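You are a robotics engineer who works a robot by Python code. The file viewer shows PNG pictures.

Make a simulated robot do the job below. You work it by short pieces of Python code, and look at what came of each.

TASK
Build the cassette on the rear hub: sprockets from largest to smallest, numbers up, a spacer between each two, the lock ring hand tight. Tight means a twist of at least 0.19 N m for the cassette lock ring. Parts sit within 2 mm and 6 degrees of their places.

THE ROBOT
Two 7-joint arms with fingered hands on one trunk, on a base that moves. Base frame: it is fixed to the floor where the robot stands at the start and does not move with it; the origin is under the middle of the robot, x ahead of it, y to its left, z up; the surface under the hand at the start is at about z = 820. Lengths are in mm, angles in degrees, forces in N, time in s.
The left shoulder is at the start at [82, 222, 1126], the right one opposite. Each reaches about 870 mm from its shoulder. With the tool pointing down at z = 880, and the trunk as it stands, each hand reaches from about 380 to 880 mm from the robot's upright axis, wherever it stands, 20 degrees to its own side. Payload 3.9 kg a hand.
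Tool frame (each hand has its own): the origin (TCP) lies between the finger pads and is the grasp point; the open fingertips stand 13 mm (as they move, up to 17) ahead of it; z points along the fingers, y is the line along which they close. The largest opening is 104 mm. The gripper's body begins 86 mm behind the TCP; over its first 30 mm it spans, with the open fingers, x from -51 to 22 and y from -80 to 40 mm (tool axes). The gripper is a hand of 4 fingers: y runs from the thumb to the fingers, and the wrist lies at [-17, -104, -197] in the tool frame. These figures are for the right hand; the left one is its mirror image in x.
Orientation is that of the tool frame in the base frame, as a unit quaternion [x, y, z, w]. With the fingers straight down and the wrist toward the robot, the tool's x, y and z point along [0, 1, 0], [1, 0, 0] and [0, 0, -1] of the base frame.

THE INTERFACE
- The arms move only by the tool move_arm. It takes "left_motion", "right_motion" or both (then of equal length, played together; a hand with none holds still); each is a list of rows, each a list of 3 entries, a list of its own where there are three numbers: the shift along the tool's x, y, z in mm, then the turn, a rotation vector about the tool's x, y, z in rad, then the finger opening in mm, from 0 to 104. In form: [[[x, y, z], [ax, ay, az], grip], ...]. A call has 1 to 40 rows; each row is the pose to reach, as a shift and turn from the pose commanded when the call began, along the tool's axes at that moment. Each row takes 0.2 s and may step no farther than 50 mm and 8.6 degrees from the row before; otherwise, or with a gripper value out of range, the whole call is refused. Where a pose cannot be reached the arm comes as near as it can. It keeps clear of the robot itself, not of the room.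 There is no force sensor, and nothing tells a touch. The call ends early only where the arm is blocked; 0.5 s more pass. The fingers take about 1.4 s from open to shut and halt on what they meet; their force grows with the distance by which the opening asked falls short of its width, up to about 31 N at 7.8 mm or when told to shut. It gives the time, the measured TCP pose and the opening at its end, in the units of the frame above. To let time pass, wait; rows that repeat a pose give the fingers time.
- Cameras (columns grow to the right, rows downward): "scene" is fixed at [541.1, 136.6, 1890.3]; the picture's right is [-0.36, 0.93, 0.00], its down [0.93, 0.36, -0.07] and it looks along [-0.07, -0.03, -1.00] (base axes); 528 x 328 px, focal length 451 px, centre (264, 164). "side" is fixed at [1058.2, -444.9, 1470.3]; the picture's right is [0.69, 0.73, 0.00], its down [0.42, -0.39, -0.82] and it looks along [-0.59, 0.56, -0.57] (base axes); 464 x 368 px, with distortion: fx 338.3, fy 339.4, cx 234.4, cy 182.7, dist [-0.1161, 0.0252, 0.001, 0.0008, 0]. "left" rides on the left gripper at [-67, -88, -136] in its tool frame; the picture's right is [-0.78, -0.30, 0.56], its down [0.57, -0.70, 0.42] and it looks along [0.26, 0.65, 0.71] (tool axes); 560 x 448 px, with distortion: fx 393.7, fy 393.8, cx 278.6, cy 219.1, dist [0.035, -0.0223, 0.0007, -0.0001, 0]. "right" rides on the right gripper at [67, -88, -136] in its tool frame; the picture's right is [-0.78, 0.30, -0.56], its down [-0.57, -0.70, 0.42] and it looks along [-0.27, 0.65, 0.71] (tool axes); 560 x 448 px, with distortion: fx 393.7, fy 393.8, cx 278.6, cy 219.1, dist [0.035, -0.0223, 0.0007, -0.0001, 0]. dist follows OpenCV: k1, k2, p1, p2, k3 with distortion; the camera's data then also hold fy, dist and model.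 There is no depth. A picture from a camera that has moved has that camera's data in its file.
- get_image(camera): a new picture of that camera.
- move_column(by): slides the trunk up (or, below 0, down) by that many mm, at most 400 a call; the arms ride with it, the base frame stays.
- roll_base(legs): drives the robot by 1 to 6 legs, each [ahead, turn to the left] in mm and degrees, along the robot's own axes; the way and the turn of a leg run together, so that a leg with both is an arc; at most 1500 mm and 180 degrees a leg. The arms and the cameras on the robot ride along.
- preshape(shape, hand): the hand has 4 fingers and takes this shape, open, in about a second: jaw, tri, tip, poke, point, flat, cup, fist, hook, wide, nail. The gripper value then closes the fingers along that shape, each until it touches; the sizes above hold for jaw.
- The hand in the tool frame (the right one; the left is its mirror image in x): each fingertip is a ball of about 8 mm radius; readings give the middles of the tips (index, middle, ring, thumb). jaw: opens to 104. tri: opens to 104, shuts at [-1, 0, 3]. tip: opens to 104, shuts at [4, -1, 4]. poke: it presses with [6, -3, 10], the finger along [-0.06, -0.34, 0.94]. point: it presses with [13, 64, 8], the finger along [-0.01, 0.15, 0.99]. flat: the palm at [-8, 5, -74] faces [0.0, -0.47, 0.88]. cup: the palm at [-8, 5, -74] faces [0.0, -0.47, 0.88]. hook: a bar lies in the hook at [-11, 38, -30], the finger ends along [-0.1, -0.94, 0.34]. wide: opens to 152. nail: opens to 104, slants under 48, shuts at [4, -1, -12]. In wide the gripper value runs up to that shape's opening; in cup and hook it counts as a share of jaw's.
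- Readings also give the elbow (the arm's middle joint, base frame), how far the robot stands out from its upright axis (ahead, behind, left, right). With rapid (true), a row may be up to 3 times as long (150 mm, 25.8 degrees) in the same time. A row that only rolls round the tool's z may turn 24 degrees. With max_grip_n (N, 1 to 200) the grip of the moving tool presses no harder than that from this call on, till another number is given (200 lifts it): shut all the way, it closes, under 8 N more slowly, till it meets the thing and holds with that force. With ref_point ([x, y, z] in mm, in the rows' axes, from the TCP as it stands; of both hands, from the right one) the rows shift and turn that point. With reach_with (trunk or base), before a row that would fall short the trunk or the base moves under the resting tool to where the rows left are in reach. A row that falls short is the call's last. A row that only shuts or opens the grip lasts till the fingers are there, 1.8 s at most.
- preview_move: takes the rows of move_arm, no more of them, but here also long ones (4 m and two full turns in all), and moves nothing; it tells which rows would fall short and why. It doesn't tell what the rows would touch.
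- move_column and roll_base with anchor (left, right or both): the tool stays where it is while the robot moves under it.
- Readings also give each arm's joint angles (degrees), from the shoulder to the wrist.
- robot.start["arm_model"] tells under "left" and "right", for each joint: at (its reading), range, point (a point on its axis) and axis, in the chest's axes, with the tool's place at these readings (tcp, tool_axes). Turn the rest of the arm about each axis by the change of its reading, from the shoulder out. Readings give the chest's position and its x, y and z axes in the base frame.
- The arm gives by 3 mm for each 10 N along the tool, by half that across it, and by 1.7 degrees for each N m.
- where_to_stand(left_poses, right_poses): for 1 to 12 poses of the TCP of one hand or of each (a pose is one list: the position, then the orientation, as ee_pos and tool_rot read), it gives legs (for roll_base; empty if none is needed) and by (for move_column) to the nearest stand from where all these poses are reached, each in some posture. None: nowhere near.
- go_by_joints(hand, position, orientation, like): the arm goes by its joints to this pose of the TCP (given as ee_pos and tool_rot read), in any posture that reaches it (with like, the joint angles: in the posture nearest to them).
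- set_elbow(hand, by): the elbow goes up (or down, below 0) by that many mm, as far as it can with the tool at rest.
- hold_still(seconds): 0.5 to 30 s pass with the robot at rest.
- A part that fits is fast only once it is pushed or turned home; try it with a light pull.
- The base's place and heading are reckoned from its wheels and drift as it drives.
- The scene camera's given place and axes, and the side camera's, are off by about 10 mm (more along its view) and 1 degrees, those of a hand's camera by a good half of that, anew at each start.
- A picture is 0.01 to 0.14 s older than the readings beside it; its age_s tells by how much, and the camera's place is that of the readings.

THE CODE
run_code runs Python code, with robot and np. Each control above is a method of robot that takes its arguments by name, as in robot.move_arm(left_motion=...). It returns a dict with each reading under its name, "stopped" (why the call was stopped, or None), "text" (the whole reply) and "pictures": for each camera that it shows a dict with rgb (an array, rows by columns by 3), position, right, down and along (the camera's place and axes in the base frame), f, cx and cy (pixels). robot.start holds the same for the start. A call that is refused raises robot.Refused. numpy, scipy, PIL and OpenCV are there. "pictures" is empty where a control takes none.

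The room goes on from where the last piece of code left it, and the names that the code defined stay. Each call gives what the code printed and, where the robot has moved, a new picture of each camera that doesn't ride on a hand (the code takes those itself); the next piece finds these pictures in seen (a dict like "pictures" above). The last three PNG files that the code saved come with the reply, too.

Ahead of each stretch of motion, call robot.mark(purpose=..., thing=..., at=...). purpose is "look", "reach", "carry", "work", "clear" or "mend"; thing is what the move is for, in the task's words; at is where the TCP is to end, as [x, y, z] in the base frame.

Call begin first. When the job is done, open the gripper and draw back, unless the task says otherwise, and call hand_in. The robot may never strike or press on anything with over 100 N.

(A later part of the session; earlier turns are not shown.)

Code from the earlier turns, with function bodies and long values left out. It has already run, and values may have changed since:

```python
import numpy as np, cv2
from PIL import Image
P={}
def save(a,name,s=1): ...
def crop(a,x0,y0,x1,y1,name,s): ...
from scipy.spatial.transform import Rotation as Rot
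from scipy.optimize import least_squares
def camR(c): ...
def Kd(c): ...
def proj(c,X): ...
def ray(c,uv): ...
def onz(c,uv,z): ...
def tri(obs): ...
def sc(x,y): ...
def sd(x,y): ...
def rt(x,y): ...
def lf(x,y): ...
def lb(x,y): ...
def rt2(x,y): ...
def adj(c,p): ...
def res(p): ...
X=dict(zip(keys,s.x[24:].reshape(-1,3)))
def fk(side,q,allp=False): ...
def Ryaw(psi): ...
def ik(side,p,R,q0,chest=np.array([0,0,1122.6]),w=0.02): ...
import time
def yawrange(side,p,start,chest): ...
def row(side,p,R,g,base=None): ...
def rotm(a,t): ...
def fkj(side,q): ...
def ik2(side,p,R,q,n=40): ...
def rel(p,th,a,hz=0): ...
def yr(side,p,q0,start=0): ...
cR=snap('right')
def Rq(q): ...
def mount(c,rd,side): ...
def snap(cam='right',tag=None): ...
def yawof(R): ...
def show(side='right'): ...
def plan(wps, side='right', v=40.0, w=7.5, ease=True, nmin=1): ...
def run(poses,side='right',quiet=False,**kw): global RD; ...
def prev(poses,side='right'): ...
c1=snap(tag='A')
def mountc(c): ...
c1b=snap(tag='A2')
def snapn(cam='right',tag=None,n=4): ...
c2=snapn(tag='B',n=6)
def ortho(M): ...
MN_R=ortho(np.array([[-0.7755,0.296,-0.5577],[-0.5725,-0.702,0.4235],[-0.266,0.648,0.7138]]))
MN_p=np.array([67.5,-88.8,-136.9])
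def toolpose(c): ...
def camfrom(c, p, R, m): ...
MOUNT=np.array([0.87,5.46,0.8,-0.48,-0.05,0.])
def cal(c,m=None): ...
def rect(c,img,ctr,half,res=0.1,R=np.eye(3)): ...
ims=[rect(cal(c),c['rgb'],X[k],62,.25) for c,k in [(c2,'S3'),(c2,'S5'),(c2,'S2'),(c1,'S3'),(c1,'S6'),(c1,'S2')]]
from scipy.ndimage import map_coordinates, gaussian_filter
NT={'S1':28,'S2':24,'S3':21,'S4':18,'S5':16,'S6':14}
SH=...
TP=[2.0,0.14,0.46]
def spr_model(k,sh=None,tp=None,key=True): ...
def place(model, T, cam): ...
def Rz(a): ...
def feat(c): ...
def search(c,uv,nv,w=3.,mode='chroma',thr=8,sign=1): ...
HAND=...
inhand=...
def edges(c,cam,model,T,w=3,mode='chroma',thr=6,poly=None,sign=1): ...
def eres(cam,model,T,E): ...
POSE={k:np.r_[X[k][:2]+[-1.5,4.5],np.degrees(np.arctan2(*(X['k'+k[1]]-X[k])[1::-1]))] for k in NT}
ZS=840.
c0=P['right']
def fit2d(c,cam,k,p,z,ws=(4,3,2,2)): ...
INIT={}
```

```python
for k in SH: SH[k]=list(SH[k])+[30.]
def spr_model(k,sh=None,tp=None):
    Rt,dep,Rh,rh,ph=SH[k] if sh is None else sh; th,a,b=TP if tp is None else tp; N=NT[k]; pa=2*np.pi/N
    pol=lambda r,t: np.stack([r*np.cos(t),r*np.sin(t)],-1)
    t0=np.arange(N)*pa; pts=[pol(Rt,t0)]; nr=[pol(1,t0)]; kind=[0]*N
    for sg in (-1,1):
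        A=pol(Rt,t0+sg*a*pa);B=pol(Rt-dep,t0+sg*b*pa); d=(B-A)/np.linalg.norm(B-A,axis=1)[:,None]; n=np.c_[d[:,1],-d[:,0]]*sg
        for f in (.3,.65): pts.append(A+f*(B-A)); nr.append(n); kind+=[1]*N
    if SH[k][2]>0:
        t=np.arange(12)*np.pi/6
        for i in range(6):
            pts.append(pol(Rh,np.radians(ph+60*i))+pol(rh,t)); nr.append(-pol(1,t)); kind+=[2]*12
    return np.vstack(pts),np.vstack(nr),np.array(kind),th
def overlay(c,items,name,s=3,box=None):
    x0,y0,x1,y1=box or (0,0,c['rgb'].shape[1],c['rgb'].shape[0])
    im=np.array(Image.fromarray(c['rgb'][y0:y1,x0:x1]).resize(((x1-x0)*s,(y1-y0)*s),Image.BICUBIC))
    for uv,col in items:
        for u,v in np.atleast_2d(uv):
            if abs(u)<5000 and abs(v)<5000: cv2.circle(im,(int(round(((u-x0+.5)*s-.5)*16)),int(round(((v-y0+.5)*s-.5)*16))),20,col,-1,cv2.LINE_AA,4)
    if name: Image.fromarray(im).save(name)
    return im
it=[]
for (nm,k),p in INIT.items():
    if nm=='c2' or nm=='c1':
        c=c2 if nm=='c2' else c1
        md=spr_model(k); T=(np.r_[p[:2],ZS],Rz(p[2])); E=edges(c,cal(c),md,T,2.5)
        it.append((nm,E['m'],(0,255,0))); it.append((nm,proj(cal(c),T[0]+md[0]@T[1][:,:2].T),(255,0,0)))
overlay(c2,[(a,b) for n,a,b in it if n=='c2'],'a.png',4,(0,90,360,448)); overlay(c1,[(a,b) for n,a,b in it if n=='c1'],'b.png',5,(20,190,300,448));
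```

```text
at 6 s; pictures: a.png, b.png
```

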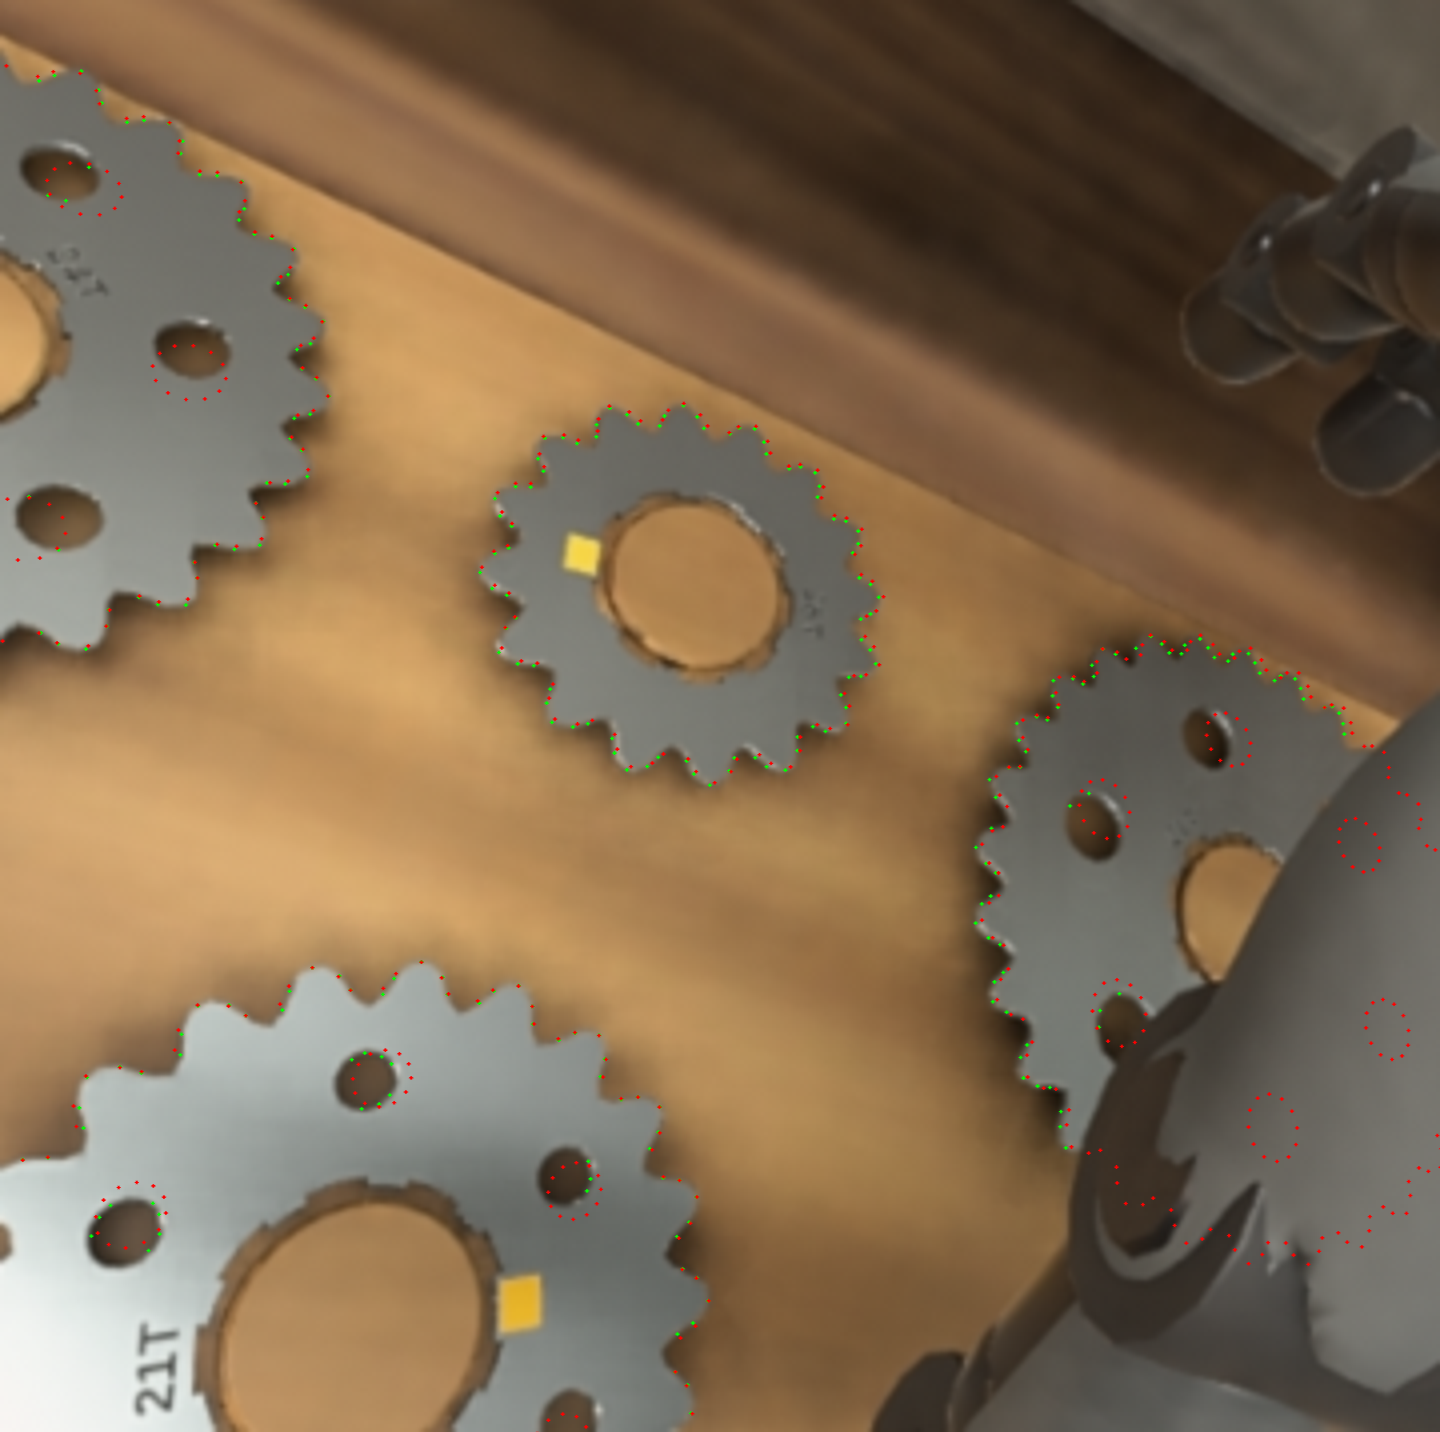

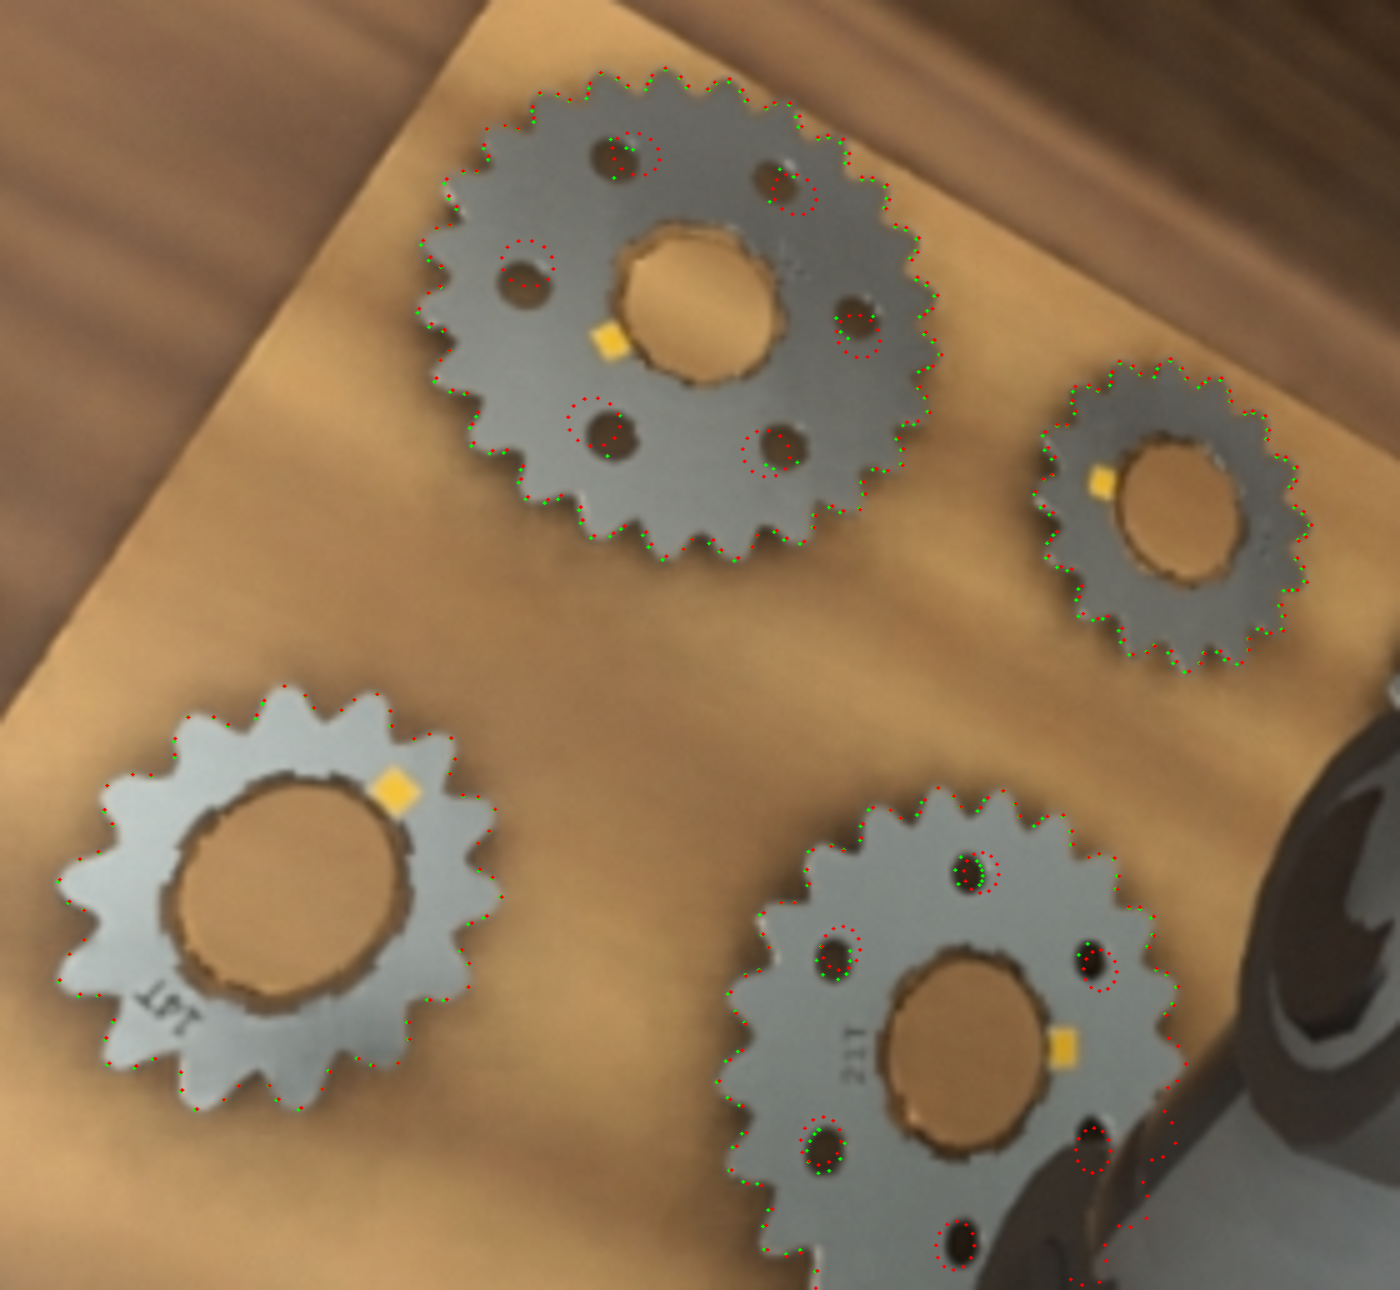

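```python
SH={'S1':[58.5,5.5,36.5,5.6,-5.6],'S2':[50.4,5.5,32.3,4.6,-7],'S3':[44.4,5.5,29.5,3.5,-3.2],'S4':[38.4,5.5,26.5,2.0,-1],'S5':[34.3,5.5,0,0,-7.3],'S6':[30.4,5.5,0,0,1.]}
TP=[2.0,0.14,0.46,22.8,3.0]  # thickness, tip half width, flank end, key outer edge, key half width
def spr_model(k,sh=None,tp=None):
    Rt,dep,Rh,rh,ph=SH[k] if sh is None else sh; th,a,b,ko,kw=TP if tp is None else tp; N=NT[k]; pa=2*np.pi/N
    pol=lambda r,t: np.stack([r*np.cos(t),r*np.sin(t)],-1)
    t0=np.arange(N)*pa+np.radians(ph); pts=[pol(Rt,t0)]; nr=[pol(1,t0)]; kind=[0]*N
    for sg in (-1,1):
        A=pol(Rt,t0+sg*a*pa);B=pol(Rt-dep,t0+sg*b*pa); d=(B-A)/np.linalg.norm(B-A,axis=1)[:,None]; n=np.c_[d[:,1],-d[:,0]]*sg
        for f in (.3,.65): pts.append(A+f*(B-A)); nr.append(n); kind+=[1]*N
    if SH[k][2]>0:
        t=np.arange(12)*np.pi/6
        for i in range(6):
            pts.append(pol(Rh,np.radians(30+60*i))+pol(rh,t)); nr.append(-pol(1,t)); kind+=[2]*12
    for o in (-1.2,0,1.2):
        pts.append([[ko,o],[20+o,kw],[20+o,-kw]]); nr.append([[-1,0],[0,-1],[0,1]]); kind+=[3]*3
    return np.vstack(pts),np.vstack(nr).astype(float),np.array(kind),th
def place(model,T,cam):
    pts,nr,kind,th=model; o,R=T
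    Pw=o+pts@R[:,:2].T; Nw=nr@R[:,:2].T
    return Pw,Nw,(np.einsum('ij,ij->i',Nw,cam['position']-Pw)>0)&(kind!=3)
IM={'c0':c0,'cR':cR,'c1':c1,'c2':c2}
LOC={}
for (nm,k),p in INIT.items():
    o=fit2d(IM[nm],cal(IM[nm]),k,p-[0,0,SH[k][4]],ZS,ws=(3,2.5,2))
    LOC[nm,k]=o[0]; print(nm,k,o[0].round(2),o[1],round(o[2],2))
EE={}
for (nm,k),p in LOC.items(): EE[nm,k]=edges(IM[nm],cal(IM[nm]),spr_model(k),(np.r_[p[:2],ZS],Rz(p[2])),2.5)
def b7(x,y): return np.array([280+x/7-.5,110+y/7-.5])
TIPOBS=[(np.array(c2['rd']['right_fingertips'][i]),uv) for i,uv in enumerate([b7(205,435),b7(437,632),b7(697,797)])]
def toolcam(m): return camfrom(c2,np.zeros(3),np.eye(3),m)
for x,uv in TIPOBS: print(proj(toolcam(MOUNT),x)[0]-uv,proj(toolcam(MOUNT*0),x)[0]-uv)
```

```text
c0 S1 [ 751.44  -22.34 -105.68] 221 0.28
c0 S2 [663.54 189.71 169.77] 67 0.13
c0 S3 [611.49  54.72 -45.95] 186 0.16
c0 S4 [ 645.35  -77.21 -134.13] 119 0.22
c0 S5 [719.48  94.08 121.04] 89 0.17
cR S2 [660.67 197.05 169.98] 200 0.23
cR S3 [609.92  62.04 -45.58] 60 0.14
cR S5 [716.72 102.41 121.36] 71 0.23
cR S6 [547.19 158.41   4.49] 79 0.11
c1 S2 [661.   194.91 170.06] 201 0.21
c1 S3 [610.1   59.82 -45.31] 116 0.28
c1 S5 [717.19 100.27 121.46] 89 0.3
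c1 S6 [547.2  156.13   4.54] 79 0.17
c2 S1 [ 751.1   -15.89 -105.35] 78 0.64
c2 S2 [661.48 194.79 170.31] 85 0.43
c2 S3 [610.76  59.79 -45.35] 98 0.54
c2 S5 [718.15 100.01 121.66] 89 0.49
[ 2.43533345 -2.92210058] [  4.98418911 -11.83173322]
[ 2.64917952 -3.31862765] [  4.60289915 -12.36923561]
[ 5.80780985 -1.84043095] [  7.09423123 -11.15158461]
at 6 s; pictures: none, as the robot has not moved
```

```python
class Par:
    def __init__(s,d):
        s.k=list(d); s.n=[np.size(d[k]) for k in s.k]; s.x0=np.concatenate([np.ravel(np.array(d[k],float)) for k in s.k]); s.o=np.r_[0,np.cumsum(s.n)]
    def un(s,x): return {k:x[s.o[i]:s.o[i+1]] for i,k in enumerate(s.k)}
def camp(c,d,m):
    p,R=toolpose(c); return camfrom(c,p+d[:3],Rot.from_rotvec(np.radians(d[3:6])).as_matrix()@R,m)
def rob(r,f): return np.sign(r)*np.sqrt(2*f*f*(np.sqrt(1+(r/f)**2)-1))
SOL={'m':MOUNT.copy(),'z':[ZS],'tp':TP}
for k in NT: SOL['p'+k]=LOC.get(('c1',k),LOC.get(('c2',k),None)) if k!='S4' else LOC['c0',k]+[0,5,0]; SOL['s'+k]=SH[k]
for nm in IM: SOL['d'+nm]=np.zeros(6)
SOL['dc0']=np.array([0,5.,0,0,0,0])
SH0={k:np.array(v) for k,v in SH.items()}
def bundle(iters=2):
    global SOL,MOUNT,ZS,TP,EE
    for it in range(iters):
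        pr=Par(SOL)
        def f(x,rep=False):
            v=pr.un(x); r=[]
            md={k:spr_model(k,v['s'+k],v['tp']) for k in NT}; cm={nm:camp(IM[nm],v['d'+nm],v['m']) for nm in IM}
            for (nm,k),E in EE.items():
                p=v['p'+k]; e=eres(cm[nm],md[k],(np.r_[p[:2],v['z']],Rz(p[2])),E); r.append(rob(e/.35,1))
                if rep: print(nm,k,len(e),np.median(np.abs(e)).round(2),end=' | ')
            for nm in IM: r.append(v['d'+nm]/(np.array([8,8,.5,.12,.12,1]) if nm=='c0' else np.array([.5,.5,.5,.12,.12,.12])))
            r.append(v['m']/np.array([4,4,4,.45,.45,.45]))
            tc=toolcam(v['m'])
            for xx,uv in TIPOBS:
                e=proj(tc,xx)[0]-uv; r.append(e/1.2)
                if rep: print('tip',e.round(1),end=' ')
            for k in NT: r.append((v['s'+k]-SH0[k])/2)
            r.append((np.array([v['s'+k][1] for k in NT])-np.mean([v['s'+k][1] for k in NT]))/.05)
            r.append((v['tp']-np.array([2,.14,.46,22.8,3]))/np.array([.5,.1,.03,1,1]))
            return np.concatenate(r)
        s=least_squares(f,pr.x0,x_scale='jac',max_nfev=15); SOL=pr.un(s.x)
        MOUNT=SOL['m']; ZS=SOL['z'][0]; TP=SOL['tp']
        for k in NT: SH[k]=SOL['s'+k]
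        if it<iters-1:
            for (nm,k) in EE:
                p=SOL['p'+k]; EE[nm,k]=edges(IM[nm],camp(IM[nm],SOL['d'+nm],MOUNT),spr_model(k),(np.r_[p[:2],ZS],Rz(p[2])),2.)
    f(s.x,True); print()
    sd_=pr.un(np.sqrt(np.diag(np.linalg.pinv(s.jac.T@s.jac))))
    for k in SOL: print(k,SOL[k].round(2),sd_[k].round(2) if k in('m','z','pS1') else '')
t0=time.time(); bundle(); print(time.time()-t0)
```

```text
c0 S1 221 0.1 | c0 S2 68 0.12 | c0 S3 186 0.13 | c0 S4 123 0.09 | c0 S5 89 0.12 | cR S2 200 0.14 | cR S3 65 0.11 | cR S5 71 0.11 | cR S6 79 0.09 | c1 S2 201 0.11 | c1 S3 116 0.11 | c1 S5 89 0.11 | c1 S6 79 0.08 | c2 S1 80 0.21 | c2 S2 86 0.24 | c2 S3 100 0.25 | c2 S5 89 0.1 | tip [-0.1  0.4] tip [-0.9 -0.7] tip [1.1 0.2] 
m [ 3.31  2.65 -3.77 -0.51 -0.44  0.03] [1.   2.17 1.67 0.08 0.08 0.22]
z [843.17] [1.99]
tp [ 1.07  0.14  0.45 21.85  3.05] 
pS1 [ 749.9   -16.73 -104.43] [2.29 0.86 0.25]
sS1 [58.38  5.66 36.35  5.79 -6.55] 
pS2 [659.5  194.76 170.47] 
sS2 [50.47  5.67 32.36  4.45 -7.41] 
pS3 [608.66  59.28 -44.44] 
sS3 [44.57  5.68 29.3   3.32 -4.37] 
pS4 [ 644.    -72.8  -134.36] 
sS4 [38.5   5.64 25.68  2.38 -0.15] 
pS5 [716.49  99.74 124.76] 
sS5 [ 34.45   5.65  -0.     0.   -10.56] 
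pS6 [545.49 155.88   5.29] 
sS6 [30.61  5.66 -0.   -0.    0.21] 
dc0 [ 0.29  3.98  0.    0.08 -0.    0.52] 
dcR [-0.48 -0.26  0.05 -0.03 -0.03  0.06] 
dc1 [ 0.39  0.61 -0.48  0.01 -0.04  0.01] 
dc2 [ 0.09 -0.37  0.43 -0.08  0.02 -0.09] 
9.392702341079712
at 6 s; pictures: none, as the robot has not moved
```

```python
def ov_spr(c,cam,k,T,E=None,name=None,s=6,pad=8):
    md=spr_model(k); uv=proj(cam,T[0]+md[0]@T[1][:,:2].T)
    x0,y0=np.maximum(uv.min(0)-pad,0).astype(int); x1,y1=np.minimum(uv.max(0)+pad,[560,448]).astype(int)
    return overlay(c,[(uv,(255,0,0))]+([(E['m'],(0,255,0))] if E else []),name,s,(x0,y0,x1,y1))
for nm,k,fn,s_ in [('c2','S5','a.png',9),('c2','S3','b.png',7),('c2','S1','c.png',7)]:
    p=SOL['p'+k]; ov_spr(IM[nm],camp(IM[nm],SOL['d'+nm],MOUNT),k,(np.r_[p[:2],ZS],Rz(p[2])),EE[nm,k],fn,s_)
```

```text
at 6 s; pictures: a.png, b.png, c.png
```

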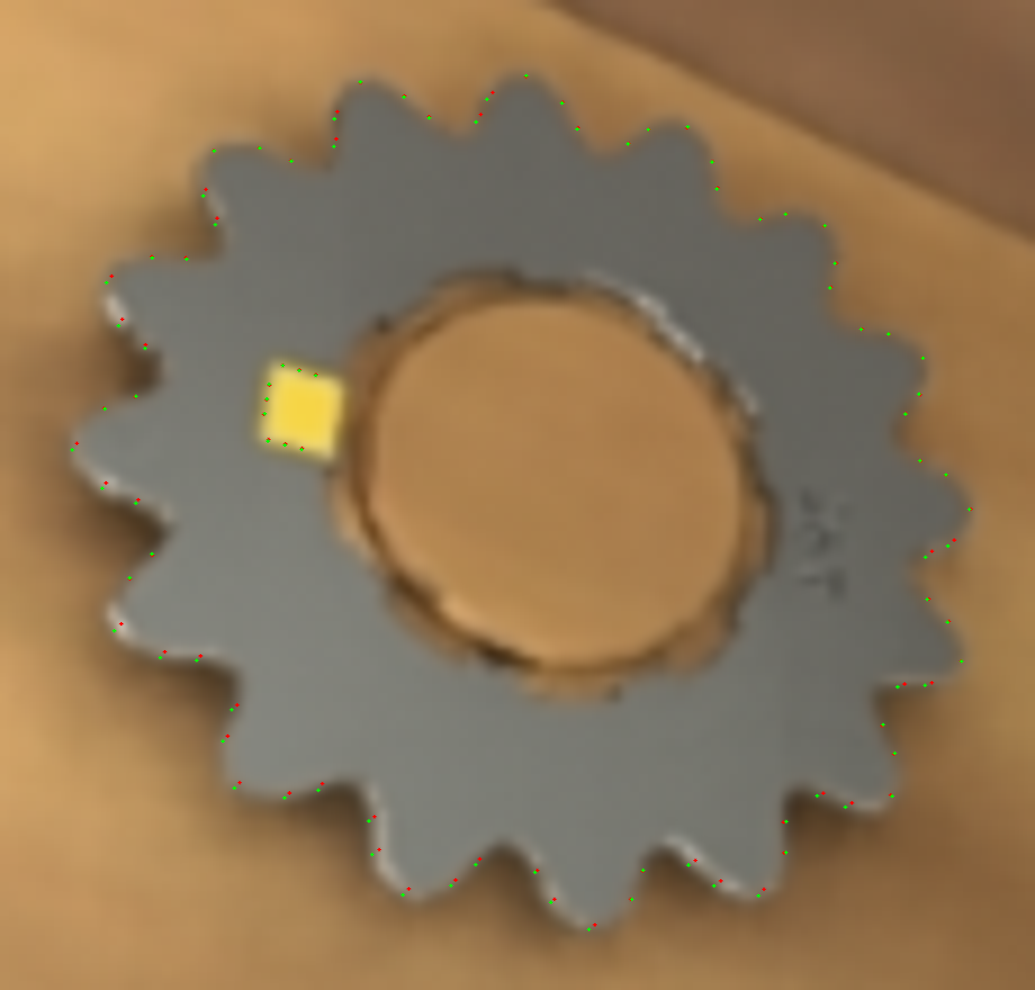

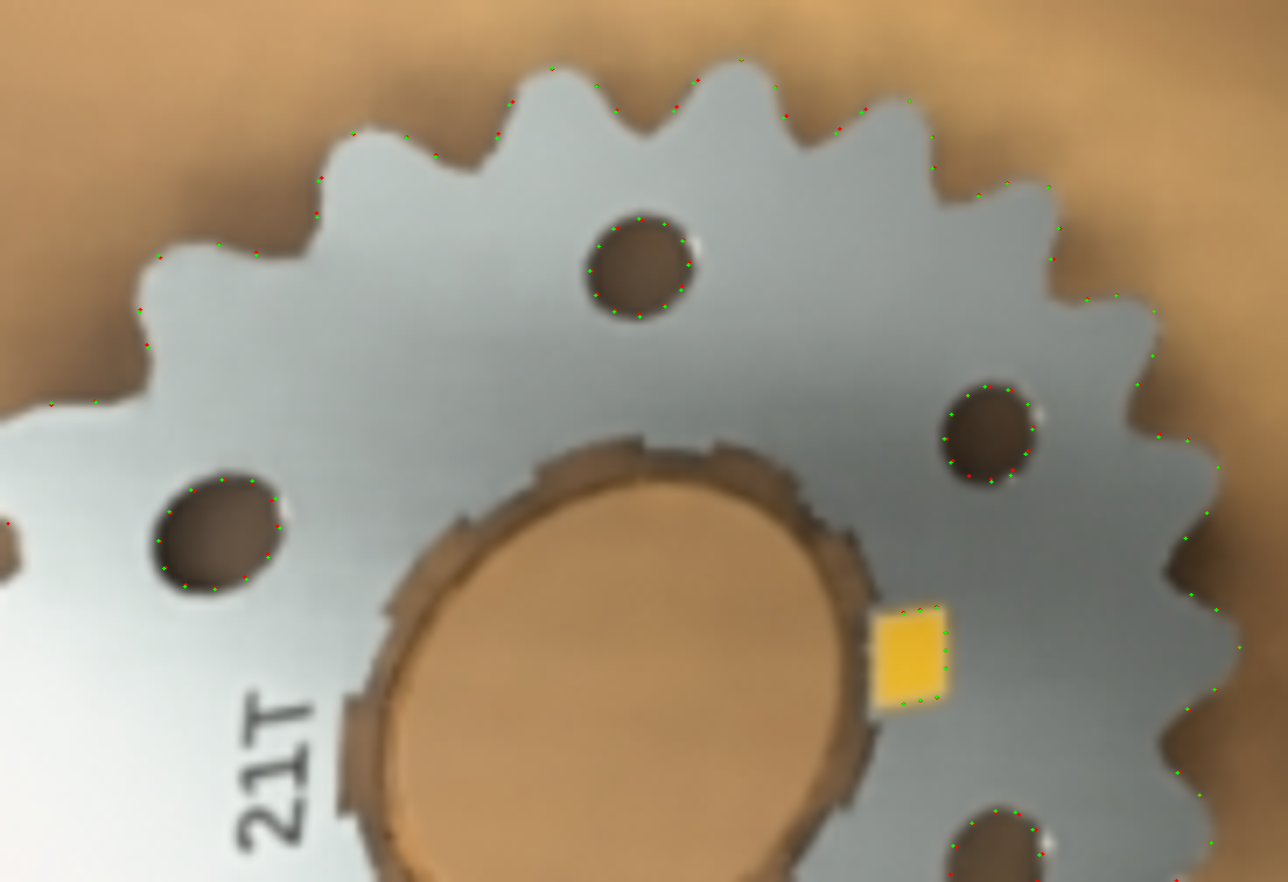

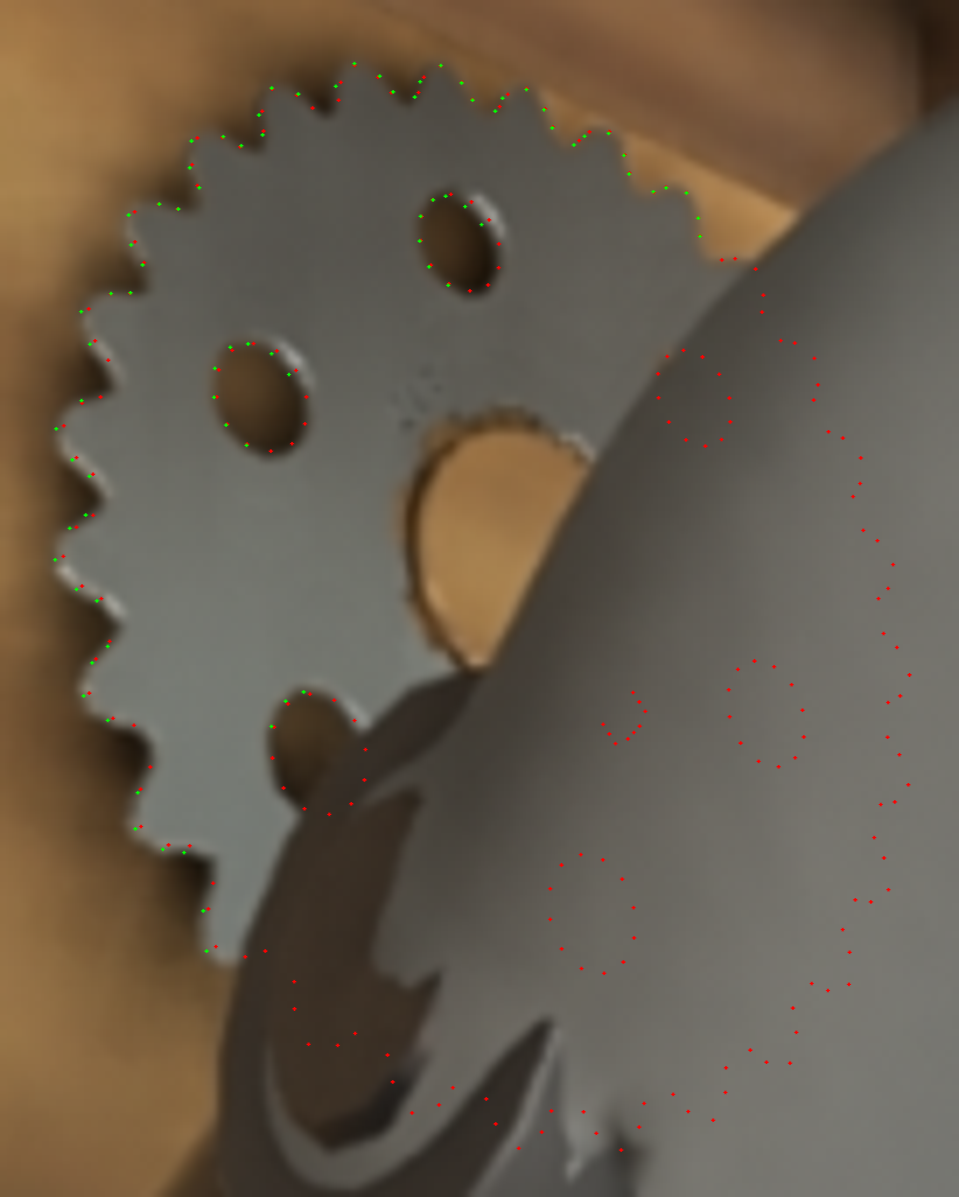

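```python
run(plan([([725,-3,895],11.5,136),([750,-16.7,868],11,134)]))
c3=snapn(tag='C'); save(c3['rgb'],'right.png',2)
```

```text
t 7.5 stop None pos [748.2, -18.5, 868.2] d [-1.8 -1.8  0.2] yaw 11.1 drot [0.   0.   0.12] grip 134.0
   tips [[13.7, 73.9, -6.4], [-11.9, 74.7, -6.4], [-36.2, 75.2, -8.7], [0.0, -76.8, -6.1]] q [53.8, 79.2, -56.2, 90.6, -116.4, 56.4, -133.2] elbow [447.3, -326.4, 1124.7] chest [37.2, 8.0, 1122.5]
at 7 s; pictures: scene, side, right.png
```

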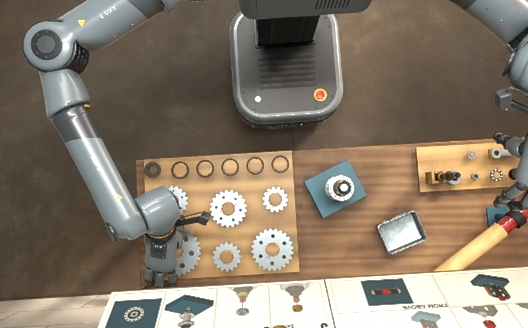

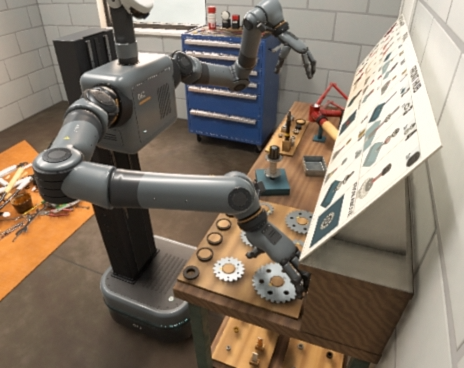

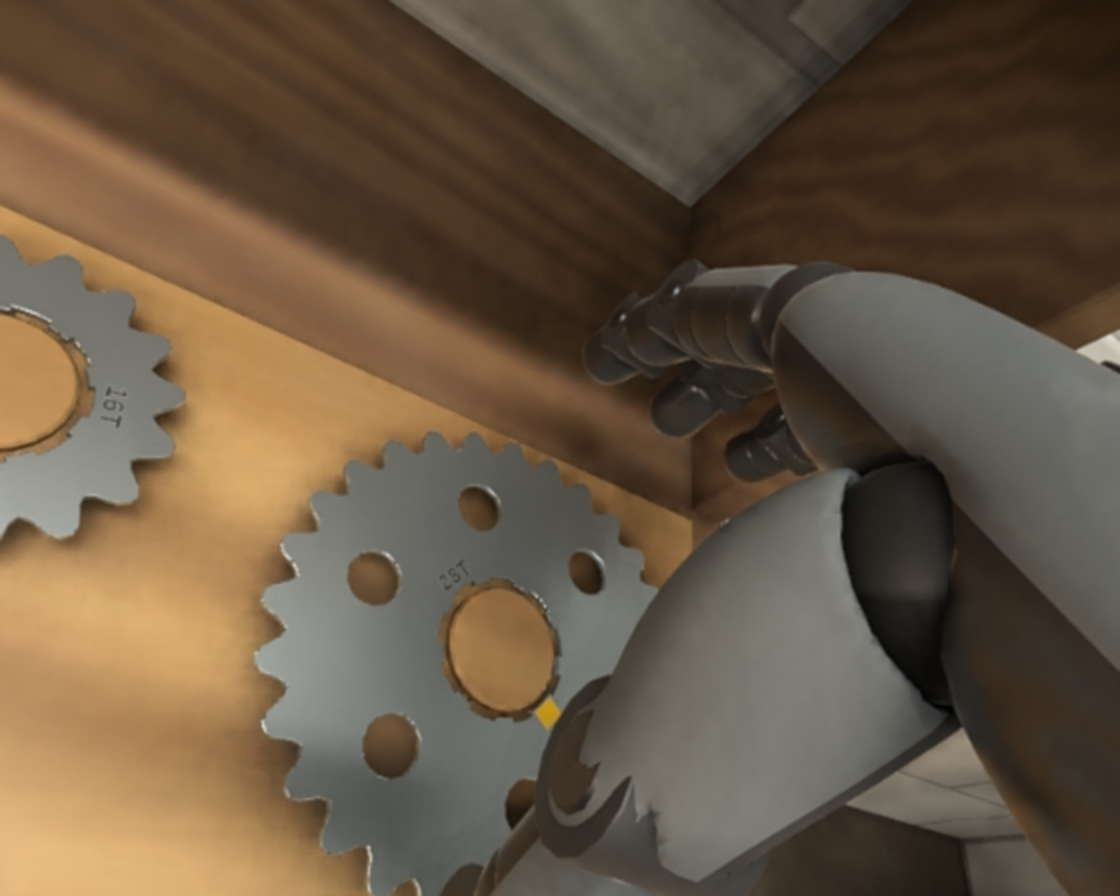

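```python
def addim(nm,c,ks,poly=None):
    IM[nm]=c; SOL['d'+nm]=np.zeros(6)
    for k in ks:
        o=fit2d(c,cal(c),k,SOL['p'+k],ZS,ws=(5,3,2,2))
        if o is None: print('miss',k); continue
        print(nm,k,o[0].round(2),o[1],round(o[2],2)); p=o[0]
        EE[nm,k]=edges(c,cal(c),spr_model(k),(np.r_[p[:2],ZS],Rz(p[2])),2)
addim('c3',c3,['S1','S5'])
def tipcirc(cam,x,r=8.,n=48):
    d=x-cam['position']; L=np.linalg.norm(d); d=d/L; a=np.cross(d,[1,0,0]); a/=np.linalg.norm(a); b=np.cross(d,a); t=np.arange(n)*2*np.pi/n
    N=np.outer(np.cos(t),a)+np.outer(np.sin(t),b)
    return proj(cam,x-d*r*r/L+N*r*np.sqrt(1-r*r/L/L))
def ovtips(c,name,box=(265,150,400,275),s=6):
    tc=toolcam(MOUNT); return overlay(c,[(tipcirc(tc,np.array(x)),(0,255,0)) for x in c['rd']['right_fingertips']],name,s,box)
ims=[ovtips(c,None) for c in (c0,cR,c1,c3)]
save(np.vstack([np.hstack(ims[:2]),np.hstack(ims[2:])]),'a.png')
```

```text
c3 S1 [ 750.76  -17.2  -104.38] 131 0.48
c3 S5 [717.37  99.58 124.88] 38 0.23
at 7 s; pictures: a.png
```

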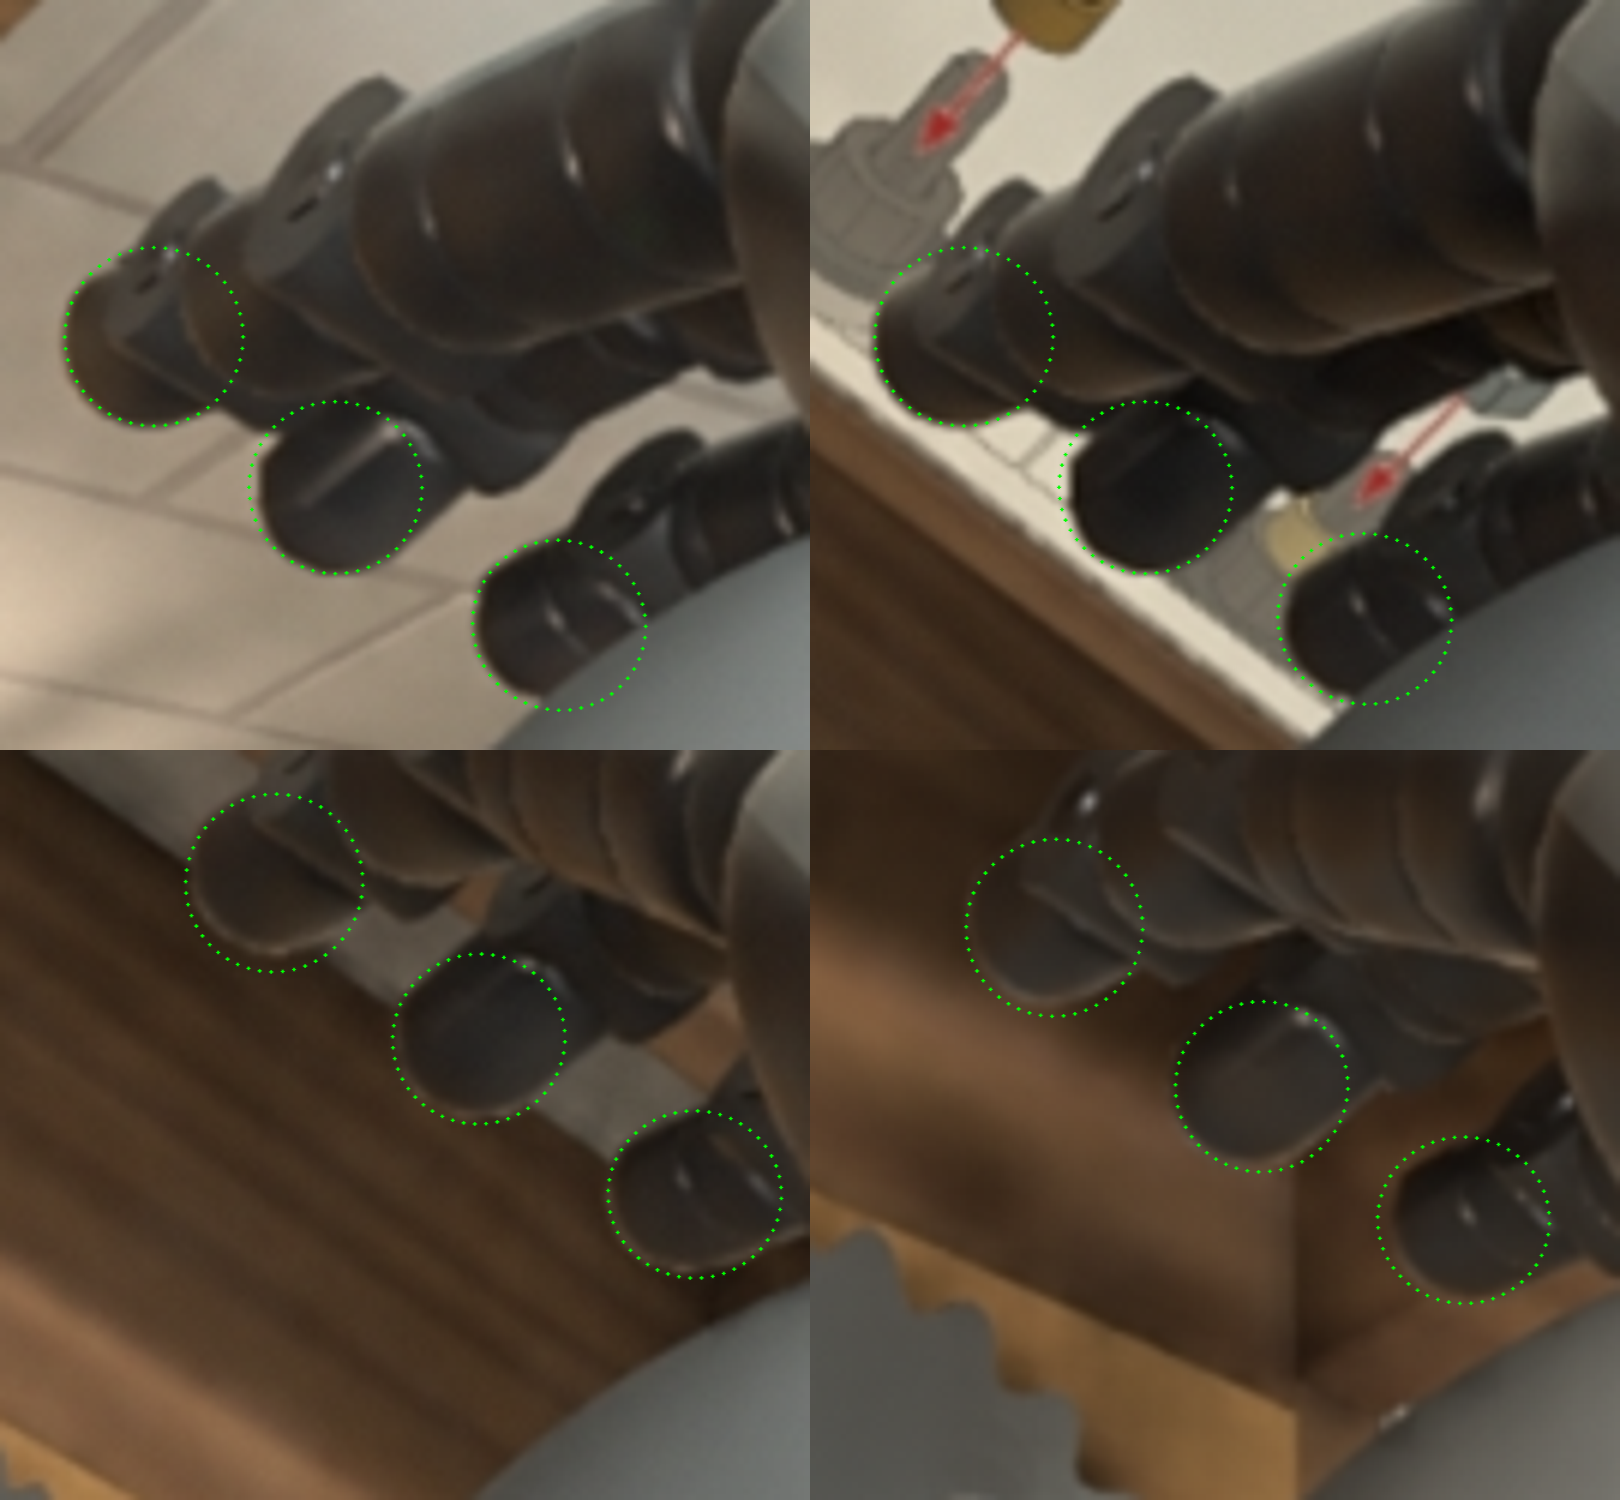

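```python
def b6(x,y): return np.array([265+x/6-.5,150+y/6-.5])
for c,pts in [(c0,[(151,341),(341,488),(561,622)]),(c1,[(277,872-750),(483,1037-750),(697,1192-750)]),(c3,[(1053-810,920-750),(1262-810,1081-750),(1470-810,1217-750)])]:
    for i,p in enumerate(pts): TIPOBS.append((np.array(c['rd']['right_fingertips'][i]),b6(*p)))
bundle()
CM={nm:camp(IM[nm],SOL['d'+nm],MOUNT) for nm in IM}
print(tri([(CM['cR'],rt2(343,501)),(CM['c1'],rt2(249,360))]))
print(tri([(CM['c0'],rt(1110,402)),(CM['c3'],b6(1296-810,1412-750))]))
for nm in IM: 
    c=IM[nm]; p,R=toolpose(c); print(nm,(p+SOL['d'+nm][:3]).round(1),p.round(1),c['rd']['right_ee_pos'],c.get('cmd',{'right':[0]})['right'][0])
```

```text
c0 S1 221 0.19 | c0 S2 68 0.12 | c0 S3 186 0.12 | c0 S4 123 0.1 | c0 S5 89 0.14 | cR S2 200 0.14 | cR S3 65 0.13 | cR S5 71 0.13 | Traceback (most recent call last):
  File "code20", line 5, in <module>
    bundle()
    ~~~~~~^^
  File "code16", line 40, in bundle
    f(s.x,True); print()
    ~^^^^^^^^^^
  File "code16", line 22, in f
    p=v['p'+k]; e=eres(cm[nm],md[k],(np.r_[p[:2],v['z']],Rz(p[2])),E); r.append(rob(e/.35,1))
                  ~~~~^^^^^^^^^^^^^^^^^^^^^^^^^^^^^^^^^^^^^^^^^^^^^^^
  File "code13", line 66, in eres
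    pts=model[0][E['idx']]; Pw=T[0]+pts@T[1][:,:2].T-np.outer(E['face']*model[3],T[1][:,2])
        ~~~~~~~~^^^^^^^^^^
IndexError: index 142 is out of bounds for axis 0 with size 79
at 7 s; pictures: none, as the robot has not moved
```

```python
def spr_model(k,sh=None,tp=None):
    Rt,dep,Rh,rh,ph=SH[k] if sh is None else sh; th,a,b,ko,kw=TP if tp is None else tp; N=NT[k]; pa=2*np.pi/N
    pol=lambda r,t: np.stack([r*np.cos(t),r*np.sin(t)],-1)
    t0=np.arange(N)*pa+np.radians(ph); pts=[pol(Rt,t0)]; nr=[pol(1,t0)]; kind=[0]*N
    for sg in (-1,1):
        A=pol(Rt,t0+sg*a*pa);B=pol(Rt-dep,t0+sg*b*pa); d=(B-A)/np.linalg.norm(B-A,axis=1)[:,None]; n=np.c_[d[:,1],-d[:,0]]*sg
        for f in (.3,.65): pts.append(A+f*(B-A)); nr.append(n); kind+=[1]*N
    if N>=18:
        t=np.arange(12)*np.pi/6
        for i in range(6):
            pts.append(pol(Rh,np.radians(30+60*i))+pol(rh,t)); nr.append(-pol(1,t)); kind+=[2]*12
    for o in (-1.2,0,1.2):
        pts.append([[ko,o],[19.5+o,kw],[19.5+o,-kw]]); nr.append([[-1,0],[0,-1],[0,1]]); kind+=[3]*3
    return np.vstack(pts),np.vstack(nr).astype(float),np.array(kind),th
for (nm,k) in EE:
    p=SOL['p'+k]; EE[nm,k]=edges(IM[nm],camp(IM[nm],SOL['d'+nm],MOUNT),spr_model(k),(np.r_[p[:2],ZS],Rz(p[2])),2.5)
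bundle()
CM={nm:camp(IM[nm],SOL['d'+nm],MOUNT) for nm in IM}
print(tri([(CM['cR'],rt2(343,501)),(CM['c1'],rt2(249,360))]))
print(tri([(CM['c0'],rt(1110,402)),(CM['c3'],b6(1296-810,1412-750))]))
for nm in IM: 
    c=IM[nm]; p,R=toolpose(c); print(nm,(p+SOL['d'+nm][:3]).round(1),p.round(1),c['rd']['right_ee_pos'],c.get('cmd',{'right':[0]})['right'][0])
```

```text
c0 S1 221 0.19 | c0 S2 68 0.12 | c0 S3 186 0.12 | c0 S4 123 0.1 | c0 S5 89 0.14 | cR S2 200 0.14 | cR S3 65 0.13 | cR S5 71 0.13 | cR S6 79 0.09 | c1 S2 201 0.1 | c1 S3 116 0.12 | c1 S5 89 0.12 | c1 S6 79 0.07 | c2 S1 81 0.17 | c2 S2 86 0.24 | c2 S3 100 0.21 | c2 S5 89 0.09 | c3 S1 132 0.2 | c3 S5 37 0.12 | tip [ 0.1 -0.3] tip [-0.5 -1.2] tip [ 1.6 -0.1] tip [ 0.6 -1.1] tip [-0.7 -0.4] tip [0.  0.3] tip [-0.3  1.2] tip [-0.4 -0.1] tip [0. 0.] tip [0.3 0.7] tip [0.2 0.5] tip [-0.7  0.2] 
m [ 2.97  3.18 -2.53 -0.6  -0.46  0.06] [0.65 1.35 1.1  0.07 0.07 0.15]
z [842.17] [1.27]
tp [ 0.99  0.14  0.43 21.86  3.04] 
pS1 [ 750.99  -17.2  -104.47] [1.44 0.54 0.17]
sS1 [58.5   5.56 36.27  6.25 -6.52] 
pS2 [660.69 194.49 170.43] 
sS2 [50.54  5.47 32.37  4.44 -7.41] 
pS3 [609.75  59.04 -44.47] 
sS3 [44.61  5.48 29.3   3.32 -4.38] 
pS4 [ 644.98  -73.14 -134.43] 
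sS4 [38.58  5.47 25.69  2.36 -0.15] 
pS5 [717.66  99.42 124.81] 
sS5 [ 34.49   5.49   0.     0.   -10.61] 
pS6 [546.62 155.67   5.29] 
sS6 [30.65  5.46 -0.   -0.    0.18] 
dc0 [0.34 4.41 0.23 0.07 0.06 0.49] 
dcR [-0.45 -0.35  0.04 -0.05 -0.    0.06] 
dc1 [ 0.53  0.54 -0.41  0.   -0.    0.01] 
dc2 [ 0.35 -0.45  0.47 -0.05  0.05 -0.09] 
dc3 [-0.43  0.23 -0.32  0.01 -0.17  0.  ] 
(array([685.9573162 , 275.05127544, 832.81675313]), [array([-0.3,  0.1]), array([ 0.4, -0.2])])
(array([842.46000316, -53.39034557, 831.79438113]), [array([ 0. , -0.1]), array([-0.1,  0.3])])
c0 [ 502.6  -51.5 1176.1] [ 502.3  -55.9 1175.9] [502.9, -55.0, 1175.5] 0
cR [ 514.8  178.2 1176.3] [ 515.2  178.6 1176.3] [514.8, 177.8, 1176.0] [ 502.3  -55.5 1176. ]
c1 [ 570.3  120.6 1049.4] [ 569.7  120.  1049.8] [569.8, 119.6, 1049.8] [ 570.  120. 1050.]
c2 [669.9  40.8 935.1] [669.6  41.2 934.6] [668.9, 39.2, 935.2] [670.  40. 935.]
c3 [749.2 -16.5 868.1] [749.6 -16.7 868.4] [748.2, -18.5, 868.2] [750.  -16.7 868. ]
at 7 s; pictures: none, as the robot has not moved
```

```python
robot.mark(purpose="reach",thing="largest sprocket (28T)",at=[751.5,-17.3,842.2])
ps=plan([([751.5,-17.3,842.2],11,128)],v=10)
run(ps+[(ps[-1][0],ps[-1][1],100)],max_grip_n=15)
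c4=snapn(tag='grasp1'); save(c4['rgb'],'right.png',2)
o=fit2d(c4,cal(c4),'S1',SOL['pS1'],ZS); print(o, toolpose(c4)[0])
```

```text
t 9.6 stop None pos [750.8, -17.5, 845.4] d [-0.7 -0.2  3.2] yaw 11.1 drot [0.   0.   0.12] grip 107.2
   tips [[11.8, 60.5, 1.9], [-11.3, 61.6, 1.8], [-33.4, 56.1, -0.4], [0.6, -61.4, 0.2]] q [52.5, 77.4, -57.2, 89.1, -118.4, 54.3, -132.4] elbow [449.0, -319.3, 1116.7] chest [37.9, 9.2, 1121.9]
(array([ 747.82479264,  -17.92708967, -104.50446933]), 96, np.float64(0.6086798815179004)) [750.44198025 -15.74162547 844.32403728]
at 10 s; pictures: scene, side, right.png
```

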